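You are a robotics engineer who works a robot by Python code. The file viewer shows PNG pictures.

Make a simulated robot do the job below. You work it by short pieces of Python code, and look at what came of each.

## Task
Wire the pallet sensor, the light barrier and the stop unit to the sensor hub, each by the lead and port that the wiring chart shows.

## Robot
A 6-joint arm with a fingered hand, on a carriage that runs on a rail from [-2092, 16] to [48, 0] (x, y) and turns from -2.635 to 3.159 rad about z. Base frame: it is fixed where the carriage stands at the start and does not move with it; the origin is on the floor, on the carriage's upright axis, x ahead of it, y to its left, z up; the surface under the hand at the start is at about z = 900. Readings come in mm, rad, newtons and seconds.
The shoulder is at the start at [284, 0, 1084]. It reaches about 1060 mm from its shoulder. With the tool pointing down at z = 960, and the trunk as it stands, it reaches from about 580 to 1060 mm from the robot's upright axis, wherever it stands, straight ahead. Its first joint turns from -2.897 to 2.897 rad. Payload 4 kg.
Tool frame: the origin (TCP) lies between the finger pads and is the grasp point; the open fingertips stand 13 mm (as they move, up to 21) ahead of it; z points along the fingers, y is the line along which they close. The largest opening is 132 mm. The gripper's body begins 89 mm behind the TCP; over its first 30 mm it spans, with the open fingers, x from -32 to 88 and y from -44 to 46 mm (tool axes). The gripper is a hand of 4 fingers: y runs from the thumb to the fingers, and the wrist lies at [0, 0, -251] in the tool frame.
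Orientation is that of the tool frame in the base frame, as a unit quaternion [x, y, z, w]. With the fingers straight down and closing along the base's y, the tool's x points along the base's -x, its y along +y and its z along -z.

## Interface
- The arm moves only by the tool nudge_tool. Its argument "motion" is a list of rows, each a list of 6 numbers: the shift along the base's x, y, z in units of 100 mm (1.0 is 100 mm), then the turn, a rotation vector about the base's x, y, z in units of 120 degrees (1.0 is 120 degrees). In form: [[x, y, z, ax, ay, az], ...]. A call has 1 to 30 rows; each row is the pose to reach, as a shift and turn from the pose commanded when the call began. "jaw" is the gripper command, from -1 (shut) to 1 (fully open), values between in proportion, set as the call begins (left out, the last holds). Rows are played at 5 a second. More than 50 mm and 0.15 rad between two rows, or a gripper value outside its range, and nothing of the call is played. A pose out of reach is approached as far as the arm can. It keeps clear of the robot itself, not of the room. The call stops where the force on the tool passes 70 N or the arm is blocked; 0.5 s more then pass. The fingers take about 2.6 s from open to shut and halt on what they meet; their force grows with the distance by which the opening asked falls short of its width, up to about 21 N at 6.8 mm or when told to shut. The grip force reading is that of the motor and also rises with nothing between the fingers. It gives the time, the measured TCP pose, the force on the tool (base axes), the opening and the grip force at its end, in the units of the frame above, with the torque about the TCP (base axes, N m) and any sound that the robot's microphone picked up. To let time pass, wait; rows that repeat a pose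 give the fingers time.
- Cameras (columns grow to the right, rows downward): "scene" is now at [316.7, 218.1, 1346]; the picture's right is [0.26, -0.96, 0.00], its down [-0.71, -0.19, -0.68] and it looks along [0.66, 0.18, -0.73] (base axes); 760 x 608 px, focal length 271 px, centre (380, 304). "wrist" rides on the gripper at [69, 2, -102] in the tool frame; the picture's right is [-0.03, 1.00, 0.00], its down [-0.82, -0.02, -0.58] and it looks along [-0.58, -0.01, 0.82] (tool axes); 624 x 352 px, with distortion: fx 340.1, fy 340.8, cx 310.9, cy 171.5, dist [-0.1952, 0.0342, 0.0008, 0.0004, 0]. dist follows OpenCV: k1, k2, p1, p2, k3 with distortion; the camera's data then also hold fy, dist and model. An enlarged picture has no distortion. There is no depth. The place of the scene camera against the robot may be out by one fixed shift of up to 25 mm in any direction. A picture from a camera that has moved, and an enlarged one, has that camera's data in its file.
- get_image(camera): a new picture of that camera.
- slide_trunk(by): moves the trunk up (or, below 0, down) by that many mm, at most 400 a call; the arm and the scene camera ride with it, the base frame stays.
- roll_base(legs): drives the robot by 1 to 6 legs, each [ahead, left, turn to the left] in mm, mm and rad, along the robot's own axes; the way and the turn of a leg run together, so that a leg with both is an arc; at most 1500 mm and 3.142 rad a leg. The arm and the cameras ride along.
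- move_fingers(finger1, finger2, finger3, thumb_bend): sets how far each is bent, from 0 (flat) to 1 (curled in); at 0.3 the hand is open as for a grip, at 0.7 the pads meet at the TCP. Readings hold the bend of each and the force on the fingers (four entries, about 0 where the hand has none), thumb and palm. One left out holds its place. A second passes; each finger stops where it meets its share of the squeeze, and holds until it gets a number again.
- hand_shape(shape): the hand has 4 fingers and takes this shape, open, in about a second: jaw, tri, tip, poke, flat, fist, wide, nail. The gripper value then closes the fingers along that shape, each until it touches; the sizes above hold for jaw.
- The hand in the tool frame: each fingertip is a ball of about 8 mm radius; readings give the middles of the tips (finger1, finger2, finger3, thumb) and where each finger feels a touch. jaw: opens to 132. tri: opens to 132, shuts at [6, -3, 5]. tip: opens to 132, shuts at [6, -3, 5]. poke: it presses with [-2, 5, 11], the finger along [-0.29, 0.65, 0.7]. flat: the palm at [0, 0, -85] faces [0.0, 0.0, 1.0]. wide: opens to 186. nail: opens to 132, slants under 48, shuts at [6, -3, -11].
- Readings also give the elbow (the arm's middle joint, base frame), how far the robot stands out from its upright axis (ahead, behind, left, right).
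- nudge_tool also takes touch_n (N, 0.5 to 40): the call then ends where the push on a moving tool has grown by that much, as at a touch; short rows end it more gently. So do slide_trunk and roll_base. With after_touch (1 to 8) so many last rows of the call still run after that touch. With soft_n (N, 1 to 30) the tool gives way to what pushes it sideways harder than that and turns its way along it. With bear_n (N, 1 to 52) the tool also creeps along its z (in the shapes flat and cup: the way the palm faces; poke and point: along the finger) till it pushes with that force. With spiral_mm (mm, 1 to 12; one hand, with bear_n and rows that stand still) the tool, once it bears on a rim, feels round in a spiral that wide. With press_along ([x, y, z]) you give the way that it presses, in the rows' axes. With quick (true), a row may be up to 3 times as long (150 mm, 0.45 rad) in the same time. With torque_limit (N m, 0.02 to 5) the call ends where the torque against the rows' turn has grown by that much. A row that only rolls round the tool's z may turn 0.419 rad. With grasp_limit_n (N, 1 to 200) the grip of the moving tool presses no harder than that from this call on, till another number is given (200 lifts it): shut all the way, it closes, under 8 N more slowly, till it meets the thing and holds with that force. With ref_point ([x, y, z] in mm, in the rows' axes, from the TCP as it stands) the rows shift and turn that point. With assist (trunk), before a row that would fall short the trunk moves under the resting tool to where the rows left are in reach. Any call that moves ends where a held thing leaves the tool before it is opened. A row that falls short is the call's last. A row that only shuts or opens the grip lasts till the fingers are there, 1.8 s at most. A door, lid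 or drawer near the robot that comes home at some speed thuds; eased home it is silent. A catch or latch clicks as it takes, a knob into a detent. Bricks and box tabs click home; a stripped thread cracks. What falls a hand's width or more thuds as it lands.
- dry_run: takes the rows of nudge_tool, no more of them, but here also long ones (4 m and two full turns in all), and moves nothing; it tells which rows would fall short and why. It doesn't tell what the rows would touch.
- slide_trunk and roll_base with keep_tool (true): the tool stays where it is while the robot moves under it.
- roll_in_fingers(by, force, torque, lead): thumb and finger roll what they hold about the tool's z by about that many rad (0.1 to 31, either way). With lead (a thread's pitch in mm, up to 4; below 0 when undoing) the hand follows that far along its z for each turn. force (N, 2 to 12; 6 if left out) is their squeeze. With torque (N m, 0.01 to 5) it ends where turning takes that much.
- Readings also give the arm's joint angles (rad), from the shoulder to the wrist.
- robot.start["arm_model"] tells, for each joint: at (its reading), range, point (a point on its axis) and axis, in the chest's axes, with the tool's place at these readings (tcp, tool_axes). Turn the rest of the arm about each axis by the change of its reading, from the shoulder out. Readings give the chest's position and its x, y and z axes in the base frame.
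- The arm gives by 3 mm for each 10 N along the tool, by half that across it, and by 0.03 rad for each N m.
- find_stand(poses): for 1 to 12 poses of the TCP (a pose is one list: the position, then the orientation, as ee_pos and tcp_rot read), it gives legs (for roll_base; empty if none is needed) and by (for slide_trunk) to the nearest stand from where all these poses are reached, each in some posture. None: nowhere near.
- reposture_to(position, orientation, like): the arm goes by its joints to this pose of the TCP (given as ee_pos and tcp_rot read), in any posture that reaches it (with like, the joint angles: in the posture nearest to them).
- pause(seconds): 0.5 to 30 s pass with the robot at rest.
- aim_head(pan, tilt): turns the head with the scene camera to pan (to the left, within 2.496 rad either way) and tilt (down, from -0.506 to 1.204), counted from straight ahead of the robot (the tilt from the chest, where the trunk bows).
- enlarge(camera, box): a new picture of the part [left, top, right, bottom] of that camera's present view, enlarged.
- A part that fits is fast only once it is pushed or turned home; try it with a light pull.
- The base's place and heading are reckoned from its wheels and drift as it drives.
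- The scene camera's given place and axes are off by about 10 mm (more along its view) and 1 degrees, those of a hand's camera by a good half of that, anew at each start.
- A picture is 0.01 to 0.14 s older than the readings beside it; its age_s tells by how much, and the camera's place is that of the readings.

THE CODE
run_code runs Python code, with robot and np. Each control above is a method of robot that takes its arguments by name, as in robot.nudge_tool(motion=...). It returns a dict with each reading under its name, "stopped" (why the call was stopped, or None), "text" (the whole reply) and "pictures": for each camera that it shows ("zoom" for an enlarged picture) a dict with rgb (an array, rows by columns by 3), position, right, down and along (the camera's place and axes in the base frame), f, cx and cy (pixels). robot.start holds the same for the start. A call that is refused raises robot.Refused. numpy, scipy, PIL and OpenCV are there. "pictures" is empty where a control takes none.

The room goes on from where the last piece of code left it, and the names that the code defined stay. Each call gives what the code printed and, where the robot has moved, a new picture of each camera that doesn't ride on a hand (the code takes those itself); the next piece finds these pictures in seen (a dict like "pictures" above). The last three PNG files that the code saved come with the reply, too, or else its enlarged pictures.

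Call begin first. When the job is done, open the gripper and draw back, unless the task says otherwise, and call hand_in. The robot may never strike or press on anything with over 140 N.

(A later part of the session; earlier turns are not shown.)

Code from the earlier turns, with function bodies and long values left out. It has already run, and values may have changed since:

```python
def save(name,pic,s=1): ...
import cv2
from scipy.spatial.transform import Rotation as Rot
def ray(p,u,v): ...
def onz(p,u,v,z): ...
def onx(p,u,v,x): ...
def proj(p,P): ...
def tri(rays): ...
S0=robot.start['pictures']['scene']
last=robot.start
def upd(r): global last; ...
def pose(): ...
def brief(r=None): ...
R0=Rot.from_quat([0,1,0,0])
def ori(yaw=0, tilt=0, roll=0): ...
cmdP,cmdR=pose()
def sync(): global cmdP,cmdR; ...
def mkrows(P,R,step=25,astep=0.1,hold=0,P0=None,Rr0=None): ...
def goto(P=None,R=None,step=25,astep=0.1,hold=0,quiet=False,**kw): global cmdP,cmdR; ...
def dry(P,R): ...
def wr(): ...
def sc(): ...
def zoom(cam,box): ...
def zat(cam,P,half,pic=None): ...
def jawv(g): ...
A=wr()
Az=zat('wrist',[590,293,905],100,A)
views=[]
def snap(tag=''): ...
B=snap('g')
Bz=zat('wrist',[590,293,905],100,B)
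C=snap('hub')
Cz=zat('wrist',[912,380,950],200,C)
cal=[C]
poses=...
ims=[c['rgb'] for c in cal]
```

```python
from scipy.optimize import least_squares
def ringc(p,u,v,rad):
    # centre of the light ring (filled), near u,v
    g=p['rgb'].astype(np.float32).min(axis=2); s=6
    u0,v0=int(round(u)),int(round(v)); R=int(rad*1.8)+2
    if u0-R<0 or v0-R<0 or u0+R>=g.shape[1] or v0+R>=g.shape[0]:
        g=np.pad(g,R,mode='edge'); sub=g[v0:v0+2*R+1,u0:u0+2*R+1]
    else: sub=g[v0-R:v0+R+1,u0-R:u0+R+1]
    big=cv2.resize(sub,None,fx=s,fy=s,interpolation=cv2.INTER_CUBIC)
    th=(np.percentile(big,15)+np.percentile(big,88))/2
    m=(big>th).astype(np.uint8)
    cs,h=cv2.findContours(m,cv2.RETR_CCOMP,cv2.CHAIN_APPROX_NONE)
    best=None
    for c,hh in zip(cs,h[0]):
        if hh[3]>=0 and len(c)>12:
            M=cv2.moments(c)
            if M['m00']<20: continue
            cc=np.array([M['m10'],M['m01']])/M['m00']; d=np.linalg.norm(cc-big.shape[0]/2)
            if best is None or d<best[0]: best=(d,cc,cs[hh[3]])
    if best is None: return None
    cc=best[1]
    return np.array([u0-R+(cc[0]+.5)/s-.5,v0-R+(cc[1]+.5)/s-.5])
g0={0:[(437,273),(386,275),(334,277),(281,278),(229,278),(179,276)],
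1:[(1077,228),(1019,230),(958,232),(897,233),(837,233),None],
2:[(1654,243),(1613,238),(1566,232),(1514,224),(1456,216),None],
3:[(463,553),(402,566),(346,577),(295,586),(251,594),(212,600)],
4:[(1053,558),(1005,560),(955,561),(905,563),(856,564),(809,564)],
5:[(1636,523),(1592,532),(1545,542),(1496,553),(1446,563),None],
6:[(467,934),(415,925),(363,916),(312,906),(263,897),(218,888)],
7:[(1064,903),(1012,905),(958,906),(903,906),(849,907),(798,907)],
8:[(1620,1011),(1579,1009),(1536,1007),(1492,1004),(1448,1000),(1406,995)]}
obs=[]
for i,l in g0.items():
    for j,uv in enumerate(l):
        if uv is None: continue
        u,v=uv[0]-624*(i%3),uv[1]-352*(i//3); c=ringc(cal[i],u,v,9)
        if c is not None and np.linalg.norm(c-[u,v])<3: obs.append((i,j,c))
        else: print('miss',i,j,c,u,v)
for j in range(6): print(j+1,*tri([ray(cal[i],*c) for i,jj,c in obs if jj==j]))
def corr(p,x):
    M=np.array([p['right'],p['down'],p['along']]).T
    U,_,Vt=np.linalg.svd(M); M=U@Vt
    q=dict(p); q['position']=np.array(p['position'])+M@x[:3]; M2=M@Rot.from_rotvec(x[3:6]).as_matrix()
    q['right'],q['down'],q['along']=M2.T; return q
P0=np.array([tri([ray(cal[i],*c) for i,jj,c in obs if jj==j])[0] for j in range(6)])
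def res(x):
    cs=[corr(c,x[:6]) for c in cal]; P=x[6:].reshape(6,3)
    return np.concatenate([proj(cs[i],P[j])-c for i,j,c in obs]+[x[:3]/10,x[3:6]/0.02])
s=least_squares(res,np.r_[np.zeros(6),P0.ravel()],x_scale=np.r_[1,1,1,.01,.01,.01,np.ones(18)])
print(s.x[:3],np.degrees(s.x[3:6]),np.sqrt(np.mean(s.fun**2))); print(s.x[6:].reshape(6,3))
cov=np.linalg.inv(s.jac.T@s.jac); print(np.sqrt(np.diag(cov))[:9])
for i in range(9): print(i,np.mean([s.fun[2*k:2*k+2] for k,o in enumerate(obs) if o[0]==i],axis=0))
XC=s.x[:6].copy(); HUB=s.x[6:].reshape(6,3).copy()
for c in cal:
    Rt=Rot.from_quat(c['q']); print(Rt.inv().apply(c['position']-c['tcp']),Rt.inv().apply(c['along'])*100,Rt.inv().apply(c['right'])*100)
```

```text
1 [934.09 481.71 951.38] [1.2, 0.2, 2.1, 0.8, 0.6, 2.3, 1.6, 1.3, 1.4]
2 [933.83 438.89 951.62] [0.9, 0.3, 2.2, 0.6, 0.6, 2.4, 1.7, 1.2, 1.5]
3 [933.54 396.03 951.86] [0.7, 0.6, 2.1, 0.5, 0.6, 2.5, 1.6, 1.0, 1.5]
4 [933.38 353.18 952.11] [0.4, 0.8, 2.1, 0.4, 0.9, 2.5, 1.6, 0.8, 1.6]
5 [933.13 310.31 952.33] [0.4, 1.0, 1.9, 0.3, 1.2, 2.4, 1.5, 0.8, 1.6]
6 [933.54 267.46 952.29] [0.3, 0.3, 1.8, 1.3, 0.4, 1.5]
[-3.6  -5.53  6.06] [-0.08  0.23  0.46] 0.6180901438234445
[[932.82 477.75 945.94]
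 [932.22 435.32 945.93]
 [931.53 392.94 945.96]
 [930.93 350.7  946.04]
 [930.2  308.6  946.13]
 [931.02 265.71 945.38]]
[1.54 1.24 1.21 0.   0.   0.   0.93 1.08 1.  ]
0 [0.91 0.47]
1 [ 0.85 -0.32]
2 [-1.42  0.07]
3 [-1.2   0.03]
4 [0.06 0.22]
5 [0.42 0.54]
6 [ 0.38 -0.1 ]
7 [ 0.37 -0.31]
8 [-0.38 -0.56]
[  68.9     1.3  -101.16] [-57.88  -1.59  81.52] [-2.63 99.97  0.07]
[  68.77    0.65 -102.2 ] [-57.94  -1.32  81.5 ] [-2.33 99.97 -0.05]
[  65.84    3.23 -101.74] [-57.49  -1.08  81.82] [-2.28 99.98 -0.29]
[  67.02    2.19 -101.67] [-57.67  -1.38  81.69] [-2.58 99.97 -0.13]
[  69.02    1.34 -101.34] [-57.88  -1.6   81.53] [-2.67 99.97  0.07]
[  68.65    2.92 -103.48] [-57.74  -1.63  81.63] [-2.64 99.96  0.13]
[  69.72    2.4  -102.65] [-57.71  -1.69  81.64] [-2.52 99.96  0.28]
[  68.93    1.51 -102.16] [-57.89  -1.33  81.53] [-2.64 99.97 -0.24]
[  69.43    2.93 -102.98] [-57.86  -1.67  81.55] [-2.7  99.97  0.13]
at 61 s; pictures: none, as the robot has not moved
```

```python
def rest(s=0.5,quiet=True):
    r=upd(robot.pause(seconds=s))
    if not quiet: brief(r)
    return r
for i in range(3):
    rest(0.5,False); p=wr(); Rt=pose()[1]; print(Rt.inv().apply(p['position']-pose()[0]))
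goto([700,300,1050],ori(0),hold=0)
for i in range(3):
    rest(0.5,False); p=wr(); Rt=pose()[1]; print(Rt.inv().apply(p['position']-pose()[0]))
goto(jaw=jawv(30),hold=8)
for b in (0.3,0.0,1.0):
    r=upd(robot.move_fingers(finger1=b,thumb_bend=b)); r=rest(1.5); print(b,r['fingertips'],r['bend'],r['finger_gap'],r['finger forces'])
    globals()['f%d'%int(b*10)]=(wr()['rgb'],zat('scene',[700,300,1090],70)['rgb'])
save('a.png',np.hstack([f3[0],f0[0],f10[0]])); save('b.png',np.hstack([f3[1],f0[1],f10[1]]))
```

```text
t 61.7 pos [700.2, 382.3, 999.1] q [-0.088, 0.992, 0.01, 0.087] F [0.6, -0.2, -0.1] T [0.0, -0.03, -0.02] gap 131.1 gf 0.1 stop None
[  69.3     2.85 -103.06]
t 62.2 pos [700.2, 382.3, 999.1] q [-0.088, 0.992, 0.01, 0.087] F [-0.2, 0.3, 0.0] T [0.02, 0.02, -0.01] gap 131.1 gf 0.1 stop None
[  69.3     2.85 -103.06]
t 62.7 pos [700.2, 382.3, 999.1] q [-0.088, 0.992, 0.01, 0.087] F [0.0, -0.9, 1.0] T [0.01, -0.02, -0.04] gap 131.1 gf 0.1 stop None
[  69.3     2.85 -103.06]
t 64.1 pos [700.2, 300.8, 1049.4] q [0.001, 1.0, 0.0, -0.001] F [-0.3, 0.6, 0.1] T [-0.02, -0.01, 0.0] gap 131.1 gf 0.0 stop None
t 64.6 pos [700.2, 301.0, 1049.5] q [0.0, 1.0, 0.0, -0.001] F [-0.6, -0.9, -0.2] T [-0.01, -0.01, 0.0] gap 131.1 gf 0.1 stop None
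[  68.8     2.3  -102.36]
t 65.1 pos [700.1, 301.0, 1049.5] q [0.0, 1.0, 0.0, -0.001] F [-0.2, -0.4, 0.9] T [0.0, 0.01, 0.04] gap 131.1 gf 0.0 stop None
[  68.7     2.3  -102.36]
t 65.6 pos [700.1, 301.0, 1049.5] q [0.0, 1.0, 0.0, -0.001] F [-1.0, -0.2, 0.0] T [0.01, 0.05, -0.01] gap 131.1 gf 0.2 stop None
[  68.7     2.3  -102.36]
t 69.6 pos [700.1, 301.0, 1049.5] q [0.0, 1.0, 0.0, -0.001] F [0.1, 0.7, -0.1] T [0.01, 0.01, 0.0] gap 31.1 gf 0.0 stop None
0.3 [[17.7, 73.3, 5.0], [-18.4, 23.3, 5.7], [-18.0, -22.6, 5.3], [18.1, -77.7, 4.2]] [0.3, 0.61, 0.61, 0.31] 137.1 [0.0, 0.1, 0.1, 0.0, 0.1, 0.0]
0.0 [[17.7, 103.1, -13.1], [-18.4, 23.3, 5.7], [-18.0, -22.6, 5.3], [18.2, -102.2, -12.8]] [0.01, 0.61, 0.61, 0.23] 190.9 [0.1, 0.1, 0.1, 0.0, 0.0, 0.1]
1.0 [[18.2, 18.1, 4.2], [-18.4, 23.3, 5.7], [-18.0, -22.6, 5.3], [17.7, 24.9, -32.4]] [0.64, 0.61, 0.61, 0.99] 23.5 [0.0, 0.0, 0.0, 0.0, 0.0, 0.0]
at 78 s; pictures: scene, a.png
```

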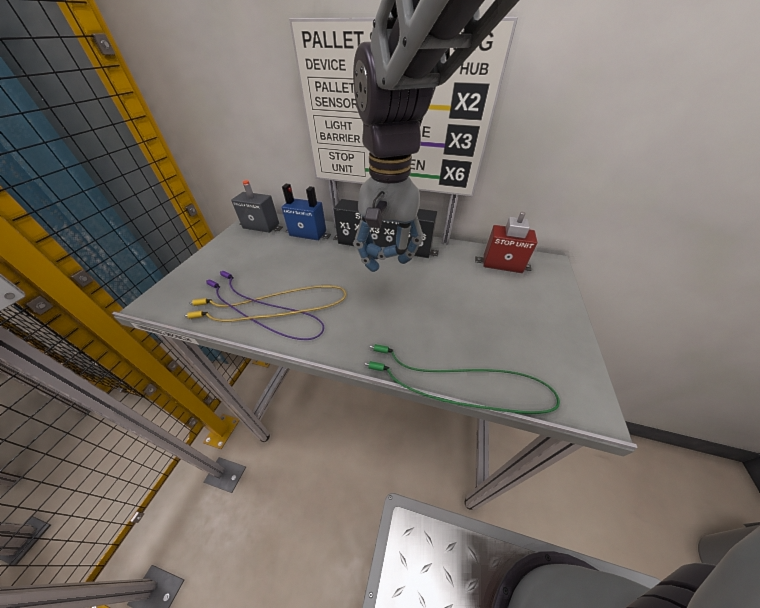

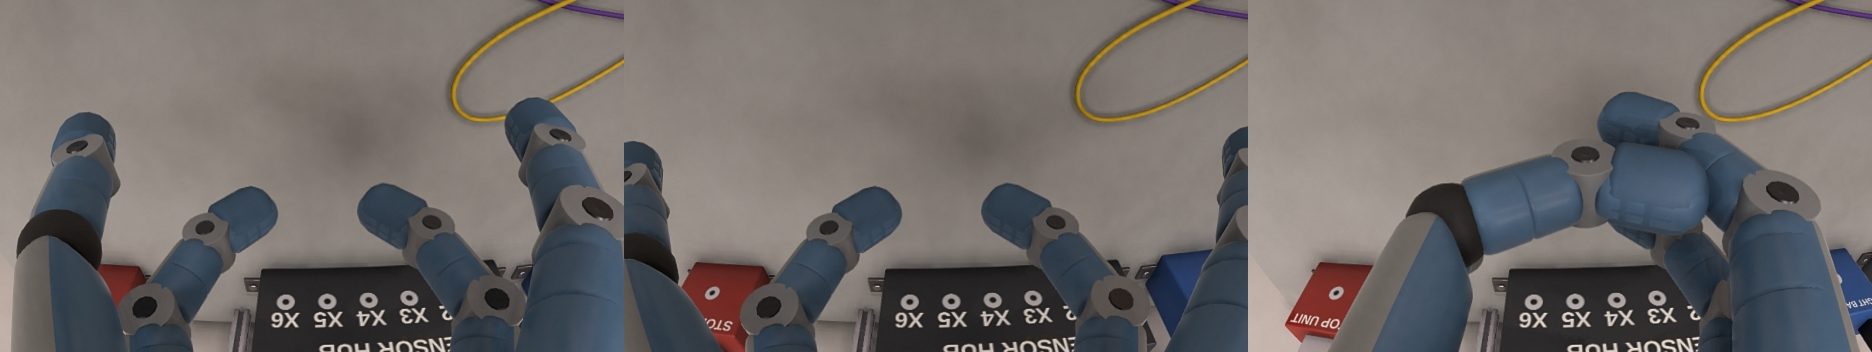

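```python
upd(robot.hand_shape(shape='jaw')); goto(jaw=1,hold=5)
for n,(u,v) in dict(ps=(251,213),lb=(301,225),x1=(346,232),x6=(419.5,242),st=(508.5,257)).items(): print(n,onz(S0,u,v,946),onx(S0,u,v,925))
def ps(P,R): return [float(x) for x in list(P)+list(R.as_quat())]
for roll in (0,30,45,60):
    print(roll,ori(0,0,roll).apply([0,0,1]),robot.find_stand(poses=[ps([900,780,950],ori(0,0,roll))])['text'])
print(robot.find_stand(poses=[ps([900,780,950],ori(0,0,50)),ps([610,700,902],ori(100)),ps([900,435,941],ori(0))])['text'])
upd(robot.aim_head(pan=1.1,tilt=0.6)); save('a.png',sc())
upd(robot.aim_head(pan=0.267,tilt=0.824))
```

```text
t 80.2 pos [700.2, 301.0, 1049.5] q [0.0, 1.0, 0.0, -0.001] F [0.1, -0.2, 0.6] T [-0.01, 0.03, 0.0] gap 132.1 gf 0.0 stop None
ps [924.79 775.32 946.  ] [925.   775.52 945.86]
lb [903.46 604.36 946.  ] [925.   618.54 931.32]
x1 [903.24 472.41 946.  ] [925.   481.84 931.16]
x6 [909.15 275.09 946.  ] [925.   276.61 935.3 ]
st [903.67  58.5  946.  ] [925.    52.7  931.47]
0 [ 0.  0. -1.] legs: None
by: None
30 [ 0.    0.5  -0.87] legs: None
by: None
45 [ 0.    0.71 -0.71] legs: [[51.0, -0.4, 0.0], [0.0, 0.0, 0.524]]
by: -100.0
60 [ 0.    0.87 -0.5 ] legs: [[51.0, -0.4, 0.0], [0.0, 0.0, 0.524]]
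by: -100.0
legs: [[51.0, -0.4, 0.0], [0.0, 0.0, 0.524]]
by: -100.0
at 83 s; pictures: scene, a.png
```

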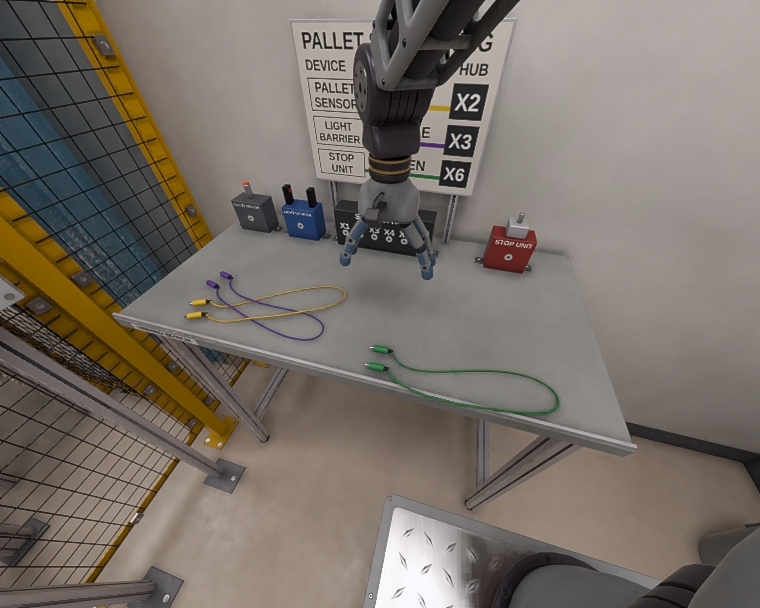

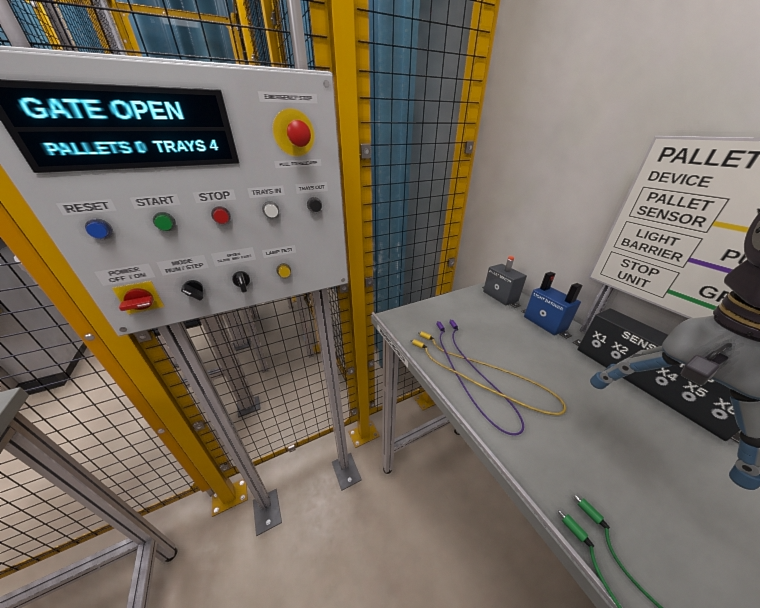

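```python
upd(robot.aim_head(pan=1.1,tilt=0.6)); L=sc(); upd(robot.aim_head(pan=0.267,tilt=0.824))
print(L['position'])
f1=onz(L,347,473,0); f2=onz(L,268,515,0); print(f1,f2,onz(L,373,314,900),onz(L,362,437,0),onz(L,230,495,0))
def ony(p,u,v,y):
    o,d=ray(p,u,v); return o+d*(y-o[1])/d[1]
for y in (f1[1]-60,f1[1]-120):
  print([ony(L,u,v,y) for u,v in [(347,285),(333,72),(115,335),(298,132)]])
```

```text
[ 268.9  298.2 1371.6]
[403.22 902.64   0.  ] [ 48.56 900.38  -0.  ] [539.84 874.84 900.  ] [ 536.44 1030.06    0.  ] [ -90.03 1053.08    0.  ]
[array([ 456.18,  842.64, 1037.24]), array([ 461.21,  842.64, 1433.76]), array([  13.13,  842.64, 1051.57]), array([ 391.16,  842.64, 1353.02])]
[array([ 435.54,  782.64, 1074.09]), array([ 440.01,  782.64, 1426.91]), array([  41.32,  782.64, 1086.84]), array([ 377.69,  782.64, 1355.06])]
at 86 s; pictures: scene
```

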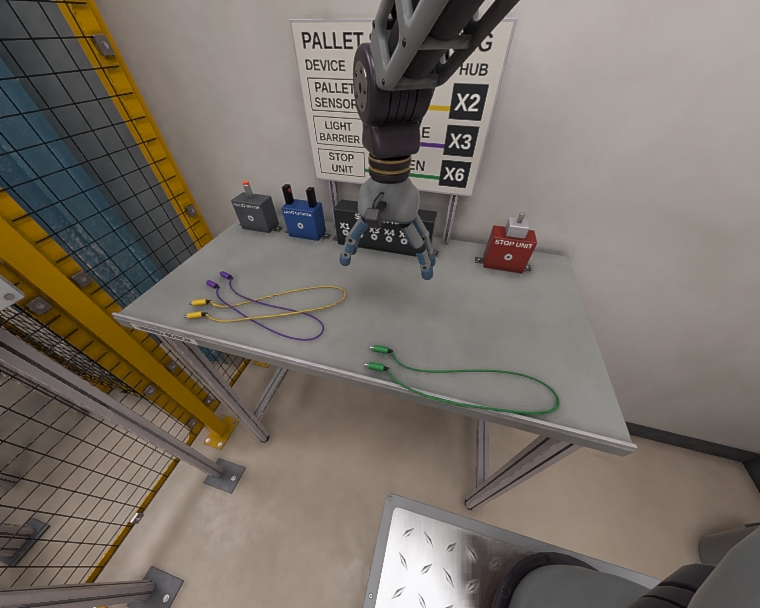

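```python
goto([720,400,1050],ori(0))
r=upd(robot.roll_base(legs=[[45,0,0],[0,0,0.6]],keep_tool=True)); print(r['text']); sync()
print(dry([900,780,950],ori(0,0,50)))
print(dry([900,780,950],ori(0,0,40)))
print(dry([900,620,950],ori(0,0,0)))
print(dry([580,700,902],ori(100)))
upd(robot.aim_head(pan=0.0,tilt=0.75));
```

```text
t 87.8 pos [719.3, 400.0, 1048.8] q [0.0, 1.0, -0.001, -0.002] F [0.1, -0.2, 0.3] T [-0.01, 0.01, 0.02] gap 132.2 gf 0.0 stop None
clock: 94.6
ee_pos: [714.4, 412.0, 1050.3]
tcp_rot: [-0.008, 1.0, 0.002, 0.001]
ft_force: [-0.3, 0.0, -0.5]
wrist_torque: [-0.01, 0.03, -0.01]
finger_gap: 132.2
grasp_force: 0.1
shape: jaw
bend: [0.3, 0.3, 0.3, 0.3]
finger forces: [0.1, 0.0, 0.0, 0.0, 0.0, 0.0]
fingertips: [[17.3, 74.2, 4.3], [-17.1, 74.6, 5.2], [-18.0, -73.7, 5.3], [18.6, -74.4, 4.8]]
joint angles: [0.099, 0.305, 0.0, 1.854, 0.002, 0.979, -1.072]
elbow: [418.7, 247.2, 1476.0]
trunk travel left (down, up): [-400.0, 228.0]
robot x, y, heading: [46.5, 0.3, 0.616]
stands out: [852.0, 2000.0, 1486.0, 244.0]
chest position: [276.6, 163.9, 1083.0]
chest axes: [[0.8167, 0.577, 0.0], [-0.577, 0.8167, 0.0], [0.0, 0.0, 1.0]]
head pan, tilt: [0.265, 0.822]
every row is in reach
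fingertips at the last pose, as now bent (base frame): [[881.0, 831.0, 1003.0], [917.0, 831.0, 1003.0], [917.0, 735.0, 890.0], [881.0, 735.0, 889.0]]
every row is in reach
fingertips at the last pose, as now bent (base frame): [[881.0, 839.0, 993.0], [917.0, 839.0, 993.0], [917.0, 726.0, 898.0], [881.0, 725.0, 898.0]]
every row is in reach
fingertips at the last pose, as now bent (base frame): [[881.0, 693.0, 945.0], [917.0, 693.0, 945.0], [917.0, 545.0, 945.0], [881.0, 544.0, 945.0]]
every row is in reach
fingertips at the last pose, as now bent (base frame): [[509.0, 669.0, 897.0], [503.0, 704.0, 897.0], [649.0, 730.0, 897.0], [656.0, 694.0, 897.0]]
at 96 s; pictures: scene
```

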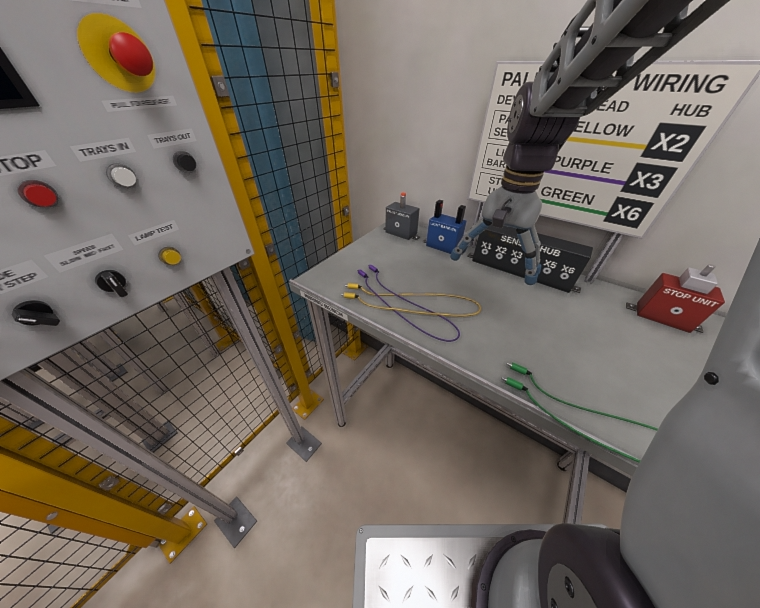

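```python
upd(robot.aim_head(pan=-0.15,tilt=0.75))
def snap(tag=''):
    rest(0.5); p=wr(); p['tcp']=np.array(last['ee_pos'],float); p['q']=np.array(last['tcp_rot'],float); p['tag']=tag; views.append(p); return p
cal2=[]
poses=[([820,400,1000],ori(0,5)),([800,380,970],ori(0,35)),([830,500,990],ori(-40,15)),([840,320,990],ori(40,15)),([830,440,1030],ori(0,10,30)),([830,610,1000],ori(0,5)),([800,690,980],ori(0,30,10)),([830,750,1000],ori(0,15,35)),([820,660,990],ori(35,20))]
for P,R in poses:
    t=dry(P,R).split('\n')[0]
    if 'every' not in t: print(t); continue
    goto(P,R,hold=2,quiet=True); cal2.append(snap('hub')); brief()
ims=[c['rgb'] for c in cal2]; ims+= [ims[0]*0]*(9-len(ims))
save('a.png',np.vstack([np.hstack(ims[i*3:i*3+3]) for i in range(3)]))
```

```text
t 99.0 pos [817.9, 396.6, 999.3] q [0.0, 0.999, 0.0, 0.041] F [-0.4, -0.1, -0.6] T [0.02, -0.04, 0.0] gap 132.2 gf 0.2 stop None
t 101.3 pos [797.2, 379.1, 969.5] q [0.0, 0.954, -0.003, 0.3] F [-0.2, 0.5, 0.5] T [-0.01, 0.01, -0.03] gap 132.2 gf 0.0 stop None
t 103.9 pos [830.0, 498.7, 989.7] q [0.339, 0.932, -0.043, 0.123] F [0.0, 0.1, 0.1] T [-0.02, 0.03, 0.0] gap 132.2 gf 0.1 stop None
t 107.8 pos [840.4, 317.9, 989.7] q [-0.338, 0.932, 0.044, 0.122] F [0.3, 0.1, -0.8] T [-0.03, 0.01, -0.01] gap 132.2 gf 0.2 stop None
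t 110.6 pos [828.9, 439.7, 1030.0] q [0.021, 0.962, 0.258, 0.083] F [0.0, -1.0, -0.1] T [0.03, -0.01, 0.01] gap 132.2 gf 0.1 stop None
t 113.1 pos [828.4, 608.0, 999.5] q [0.001, 0.999, -0.002, 0.044] F [0.3, 0.1, 1.0] T [0.02, 0.01, -0.02] gap 132.2 gf 0.1 stop None
t 115.1 pos [800.0, 689.3, 980.1] q [0.023, 0.962, 0.085, 0.258] F [0.2, 0.4, 0.2] T [-0.01, -0.03, -0.01] gap 132.2 gf 0.0 stop None
t 117.2 pos [828.4, 749.8, 999.3] q [0.041, 0.946, 0.298, 0.125] F [-0.1, 0.4, 0.3] T [0.0, 0.01, -0.02] gap 132.2 gf 0.1 stop None
t 120.0 pos [819.4, 659.9, 989.5] q [-0.296, 0.939, 0.052, 0.166] F [-0.9, 0.0, -1.0] T [-0.01, 0.0, -0.02] gap 132.2 gf 0.0 stop None
at 120 s; pictures: scene, a.png
```

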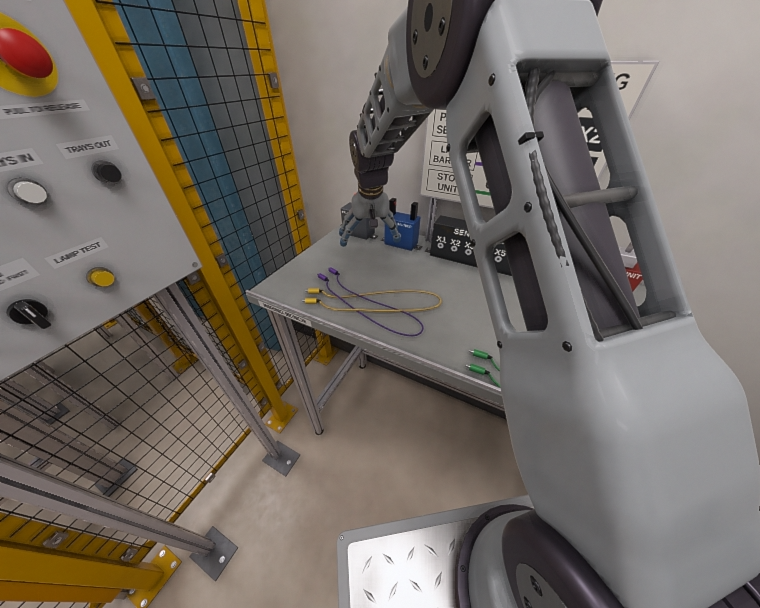

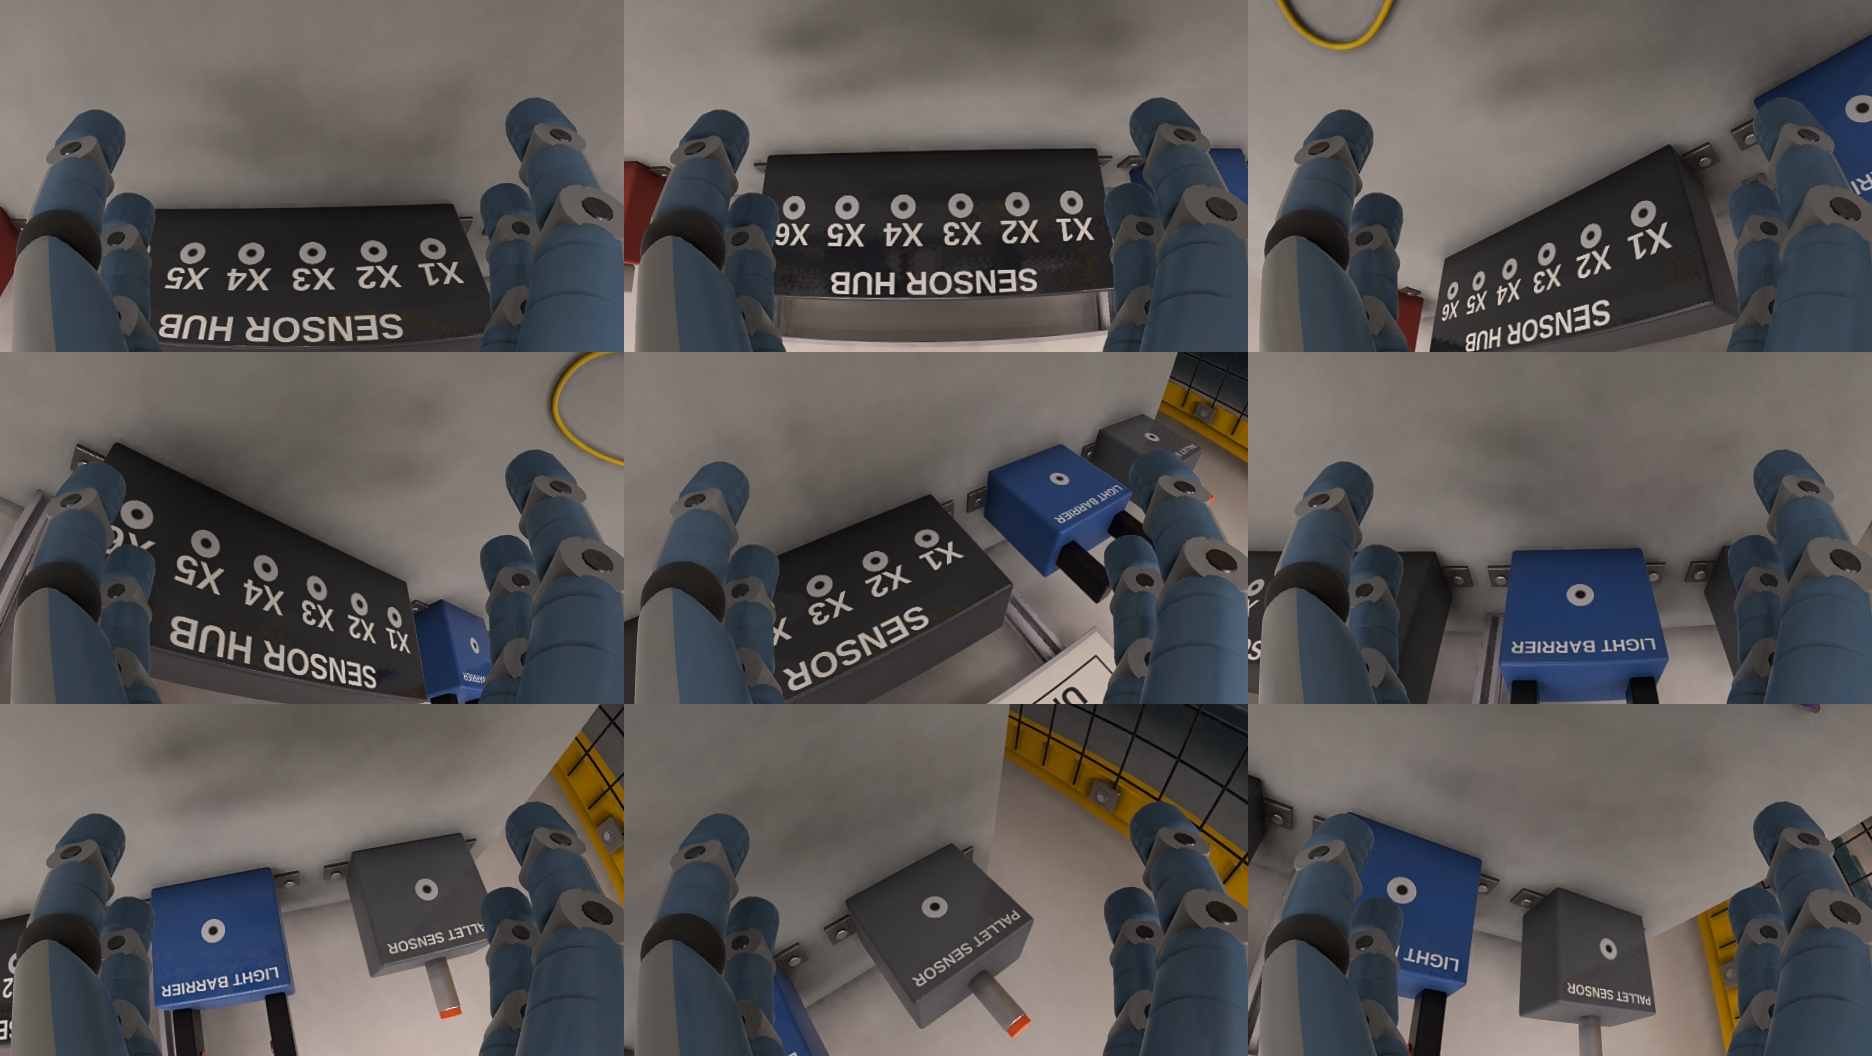

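```python
g2={0:{0:(433,248),1:(374,251),2:(312,253),3:(251,253),4:(192,252)},
1:{0:(1071,202),1:(1017,204),2:(961,205),3:(903,206),4:(847,207),5:(794,207)},
2:{0:(1643,213),1:(1591,236),2:(1547,254),3:(1510,269),4:(1479,281),5:(1453,290)},
3:{0:(394,617),1:(359,604),2:(316,587),3:(265,568),4:(205,544),5:(136,514)},
4:{0:(926,538),1:(875,561),2:(819,586),6:(1059,478),7:(1152,437)},
5:{6:(1580,594)},6:{6:(213,930),7:(426,889)},7:{7:(934,907)},8:{6:(1401,889),7:(1608,948)}}
obs2=[]
for i,l in g2.items():
    for j,uv in l.items():
        u,v=uv[0]-624*(i%3),uv[1]-352*(i//3); c=ringc(cal2[i],u,v,10)
        if c is not None and np.linalg.norm(c-[u,v])<3: obs2.append((i+9,j+6,c))
        else: print('miss',i,j,c,u,v)
allc=cal+cal2; allo=obs+obs2
P0=np.array([tri([ray(allc[i],*c) for i,jj,c in allo if jj==j])[0] for j in range(14)])
def res(x):
    e=x[6+42:].reshape(18,6); P=x[6:48].reshape(14,3)
    cs=[corr(c,x[:6]+e[i]) for i,c in enumerate(allc)]
    return np.concatenate([(proj(cs[i],P[j])-c)/0.25 for i,j,c in allo]+[x[:3]/5,x[3:6]/0.01,(e[:,:3]/0.5).ravel(),(e[:,3:]/0.002).ravel()])
s=least_squares(res,np.r_[np.zeros(6),P0.ravel(),np.zeros(108)],x_scale='jac')
print(s.x[:3],np.degrees(s.x[3:6]),np.sqrt(np.mean(s.fun[:2*len(allo)]**2))); print(s.x[6:48].reshape(14,3))
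cov=np.linalg.inv(s.jac.T@s.jac); sd=np.sqrt(np.diag(cov)); print(sd[:3],np.degrees(sd[3:6]),sd[24:27],sd[45:48])
e=s.x[48:].reshape(18,6); print(e[:,:3].std(0),e[:,3:].std(0)*1000)
XC=s.x[:6].copy(); PORT=dict(zip(['X1','X2','X3','X4','X5','X6','LB','PS'],s.x[24:48].reshape(8,3)))
# nominal camera in tool frame
cp=np.mean([Rot.from_quat(c['q']).inv().apply(c['position']-c['tcp']) for c in cal2],0)
cm=Rot.from_matrix([Rot.from_quat(c['q']).inv().as_matrix()@np.array([c['right'],c['down'],c['along']]).T for c in cal2]).mean().as_matrix()
def toolcam(p):
    q=dict(p); q['position']=cp; q['right'],q['down'],q['along']=cm.T; return corr(q,XC)
T=toolcam(cal2[0]); print(cp,T['position'])
im=cal2[0]['rgb'].copy(); im=cv2.resize(im,None,fx=2,fy=2)
for t in [[18,74,5],[-18,74,5],[-18,-74,5],[18,-74,5]]:
    u=proj(T,t); d=(np.array(t)-T['position'])@T['along']; cv2.circle(im,tuple(int(a) for a in u*2),int(2*340*8/d),(255,0,0),1)
save('a.png',im)
```

```text
[-2.64 -6.42  7.13] [-0.11  0.33  0.4 ] 0.18094887374087473
[[931.82 478.8  945.54]
 [931.42 436.62 945.45]
 [930.97 394.44 945.37]
 [930.63 352.34 945.33]
 [930.16 310.29 945.3 ]
 [929.92 268.17 945.13]
 [931.36 478.72 944.74]
 [930.92 436.48 944.73]
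 [930.44 394.31 944.73]
 [930.11 352.16 944.71]
 [929.62 310.13 944.76]
 [929.17 268.19 944.74]
 [931.35 618.23 945.68]
 [932.17 782.68 946.25]]
[0.95 0.75 0.87] [0.11 0.16 0.12] [0.65 0.7  0.81] [1.42 0.95 1.  ]
[0.3  0.15 0.31] [0.66 1.16 0.57]
[  69.1     2.33 -102.  ] [ 70.29  -0.28 -92.47]
at 120 s; pictures: a.png
```

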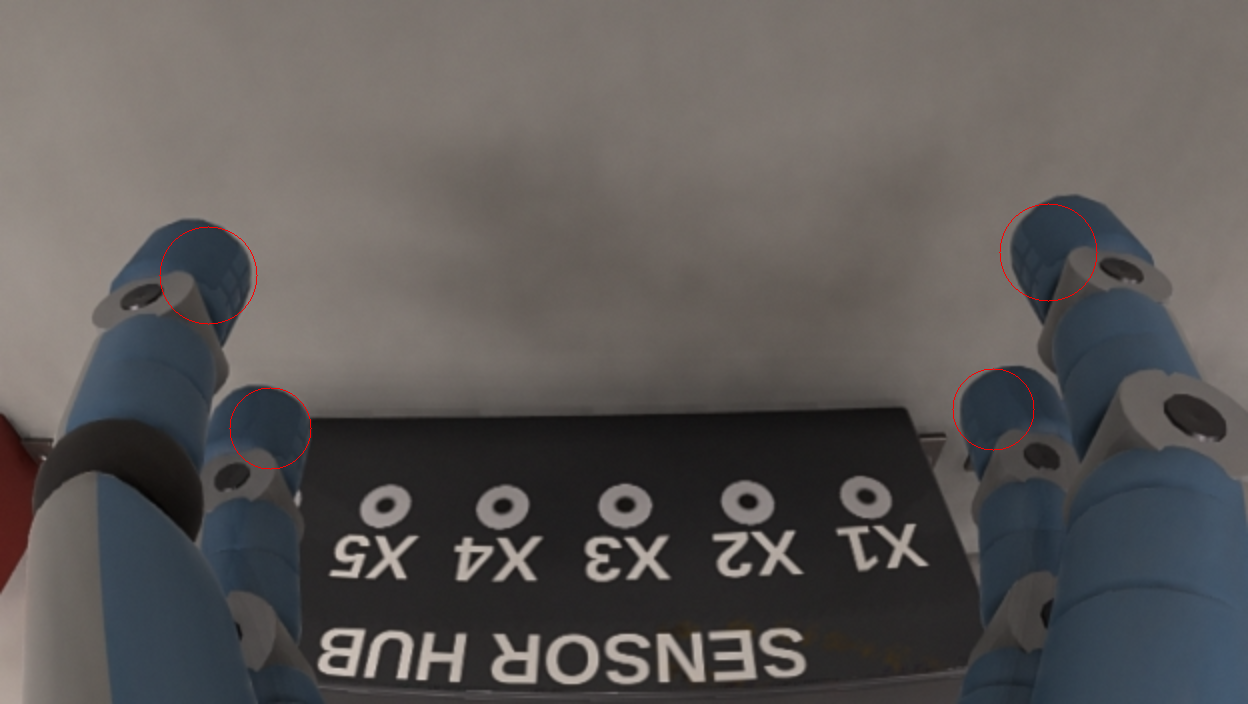

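```python
def cw(p): return corr(p,XC)
def projN(p,P):
    q=P-p['position']; d=q@p['along']; x=q@p['right']/d; y=q@p['down']/d
    if p.get('dist') is not None:
        k1,k2,p1,p2,k3=p['dist']; r2=np.minimum(x*x+y*y,3); f=1+k1*r2+k2*r2*r2
        x,y=x*f+2*p1*x*y+p2*(r2+2*x*x),y*f+p1*(r2+2*y*y)+2*p2*x*y
    return p['cx']+p['f']*x,p['cy']+p.get('fy',p['f'])*y
def ortho(p,c,half,z=907.5,s=4,grid=20):
    # picture up = +x, picture left = +y
    n=int(2*half*s); a=(np.arange(n)+.5)/s-half
    X=c[0]-a[:,None]+0*a[None]; Y=c[1]-a[None]+0*a[:,None]
    u,v=projN(p,np.stack([X,Y,X*0+z],-1))
    im=cv2.remap(p['rgb'],u.astype(np.float32),v.astype(np.float32),cv2.INTER_CUBIC)
    raw=im.copy()
    if grid:
        for x in range(int(np.ceil((c[0]-half)/grid)*grid),int(c[0]+half)+1,grid):
            r=int((c[0]+half-x)*s); cv2.line(im,(0,r),(8,r),(255,255,255),1); cv2.putText(im,str(x),(10,r+4),0,0.4,(255,255,255),1)
            for y in range(int(np.ceil((c[1]-half)/grid)*grid),int(c[1]+half)+1,grid):
                cv2.circle(im,(int((c[1]+half-y)*s),r),1,(0,255,255),-1)
        for y in range(int(np.ceil((c[1]-half)/grid)*grid),int(c[1]+half)+1,grid):
            q=int((c[1]+half-y)*s); cv2.line(im,(q,0),(q,8),(255,255,255),1); cv2.putText(im,str(y),(q-12,20),0,0.4,(255,255,255),1)
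    return im,raw,X,Y
def cmask(rgb,col):
    h=cv2.cvtColor(rgb,cv2.COLOR_RGB2HSV); H,S,V=[h[...,i].astype(int) for i in range(3)]
    lo,hi={'y':(15,35),'p':(122,150),'g':(50,85)}[col]
    return ((H>=lo)&(H<=hi)&(S>100)&(V>25)).astype(np.uint8)
def findplugs(p,c,half,col,z=907.5,s=4):
    im,raw,X,Y=ortho(p,c,half,z,s); m=cmask(raw,col)
    m=cv2.morphologyEx(m,cv2.MORPH_CLOSE,np.ones((5,5),np.uint8))
    m=cv2.morphologyEx(m,cv2.MORPH_OPEN,cv2.getStructuringElement(cv2.MORPH_ELLIPSE,(7*s+1,7*s+1)))
    n,lab=cv2.connectedComponents(m); out=[]
    for i in range(1,n):
        k=lab==i
        if k.sum()/s/s<200: continue
        pts=np.c_[X[k],Y[k]]; cc=pts.mean(0); ev,V=np.linalg.eigh(np.cov(pts.T)); a=V[:,1]
        ang=np.degrees(np.arctan2(a[1],a[0]))%180
        out.append((cc,ang,np.sqrt(12*ev[::-1])))
        print(col,'centre',cc,'angle',round(ang,1),'size',np.sqrt(12*ev[::-1]))
        e1,e2=cc+a*25,cc-a*25; f=lambda q:(int((c[1]+half-q[1])*s),int((c[0]+half-q[0])*s))
        cv2.line(im,f(e1),f(e2),(255,0,0),1); cv2.circle(im,f(cc),3,(255,0,0),-1)
    return out,im
goto([720,640,1020],ori(50,5),quiet=True)
goto([615,650,990],ori(100,0),hold=2)
V1=snap('y'); save('a.png',V1,1.5)
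o,im=findplugs(cw(V1),[640,700],110,'y'); o2,_=findplugs(cw(V1),[640,700],110,'p'); save('b.png',im)
print(last['joint angles'],last['elbow'])
```

```text
t 123.9 pos [613.9, 647.8, 990.6] q [0.766, -0.643, 0.002, 0.0] F [0.2, 0.4, -0.4] T [0.0, 0.0, 0.01] gap 132.2 gf 0.0 stop None
y centre [617.89 723.42] angle 114.2 size [31.86 14.89]
y centre [581.93 705.51] angle 115.9 size [31.62 14.23]
p centre [718.  726.7] angle 74.8 size [24.45 12.99]
p centre [680.67 739.36] angle 74.8 size [30.13 12.34]
[-0.349, 0.559, 0.0, 1.618, -0.003, 0.963, -2.347] [425.1, 376.5, 1422.8]
at 124 s; pictures: scene, a.png, b.png
```

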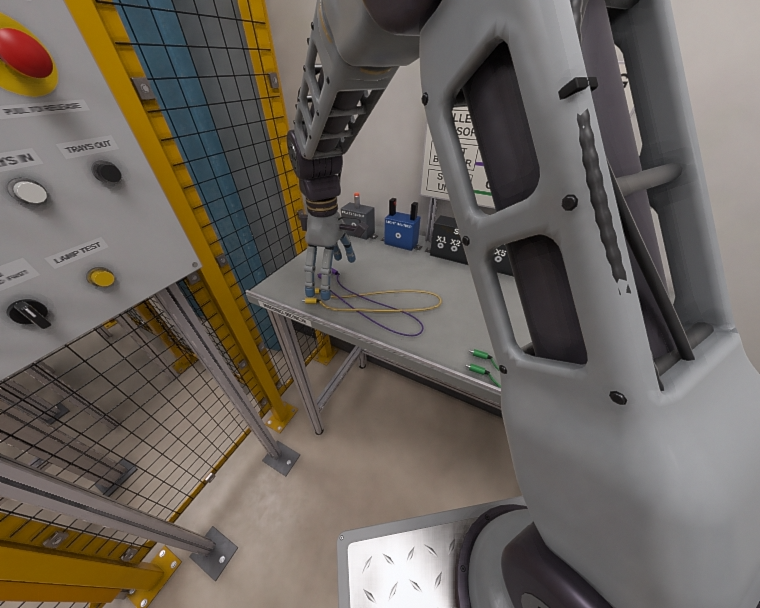

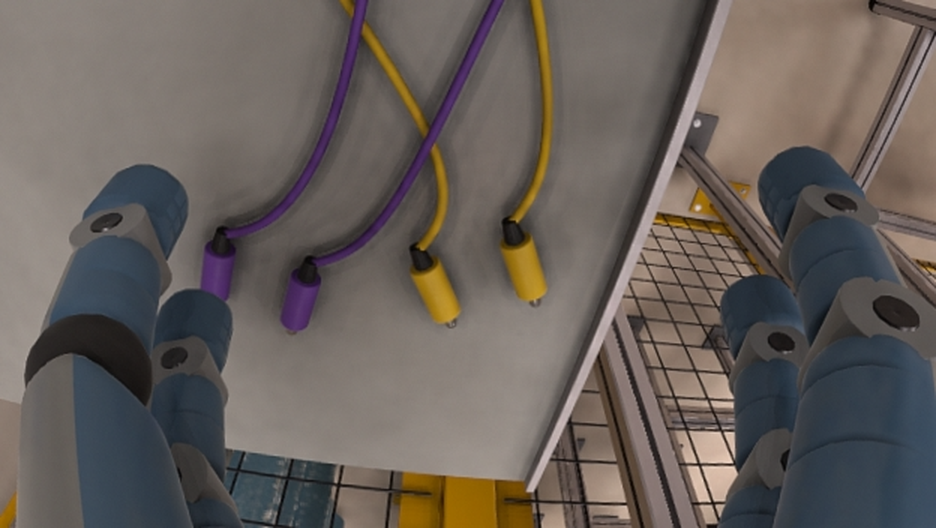

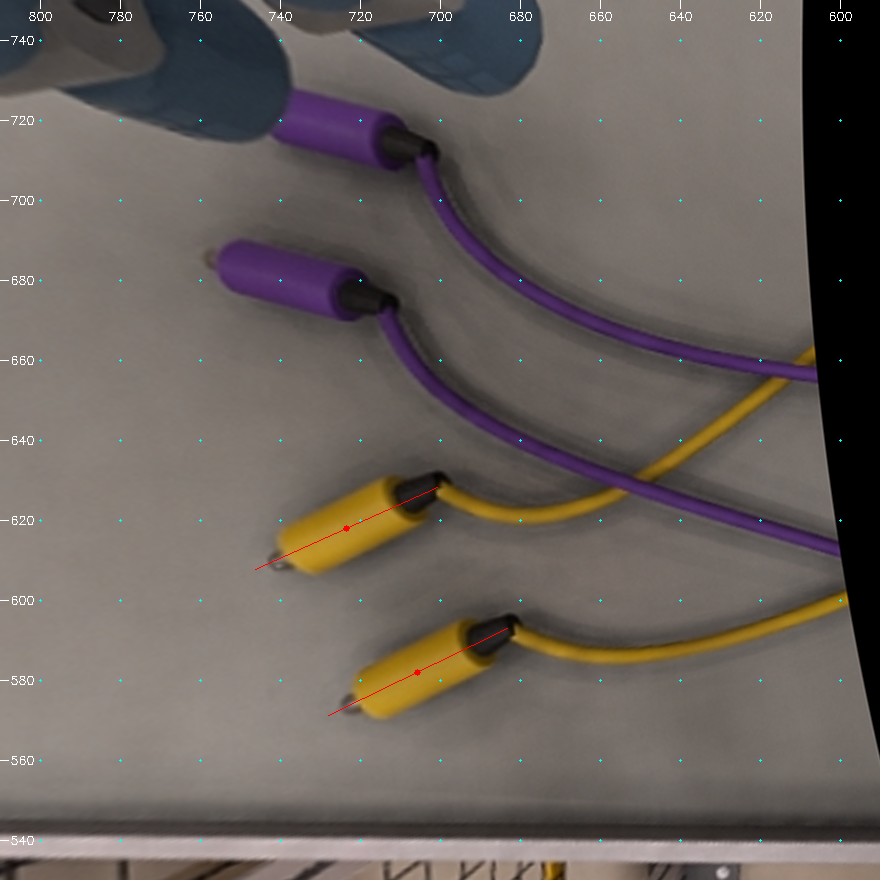

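```python
for (u,v),x in [((432,123),28),((217,136),28),((412,220),-8),((223,226),-8),((527,191),30),((165,302),-7)]:
    print(onx(T,u,v,x))
def bendfor(gap): return float(np.interp(gap,[0,16,31,39.5,132],[0.70,0.652,0.607,0.58,0.3]))
def tcp_for(pt,R,local): return np.array(pt,float)-R.apply(local)
Rg=ori(115.5)
goto(tcp_for([582,705.5,955],Rg,[-18,0,5]),Rg,hold=2)
r=upd(robot.move_fingers(finger1=0.1,thumb_bend=0.1,finger2=bendfor(26),finger3=bendfor(26))); rest(1.5); print(last['fingertips'])
V2=snap('y'); save('a.png',V2,1.5)
Z=zat('wrist',[590,710,907],90); o,im=findplugs(cw(Z),[595,710],50,'y',s=8); save('b.png',im); save('c.png',Z,1.5)
print(last['joint angles'],last['elbow'])
```

```text
[ 28.    32.25 -11.78]
[ 28.   -25.3  -15.92]
[ -8.    31.93 -11.75]
[ -8.   -31.01 -12.21]
[ 30.    42.17 -44.5 ]
[ -7.   -41.51 -42.71]
t 125.5 pos [586.9, 689.5, 958.5] q [0.846, -0.533, 0.002, 0.001] F [0.4, 0.3, -0.1] T [0.01, 0.0, 0.02] gap 132.2 gf 0.0 stop None
[[18.1, 93.8, -6.2], [-17.9, 21.4, 5.4], [-17.7, -21.2, 5.9], [18.4, -98.2, -8.3]]
y centre [616.73 724.87] angle 114.4 size [29.82 14.3 ]
y centre [581.   707.06] angle 116.6 size [29.81 13.78]
[-0.422, 0.635, 0.0, 1.571, -0.005, 0.937, -2.543] [421.7, 407.9, 1401.1]
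at 129 s; pictures: scene, a.png, b.png, c.png
```

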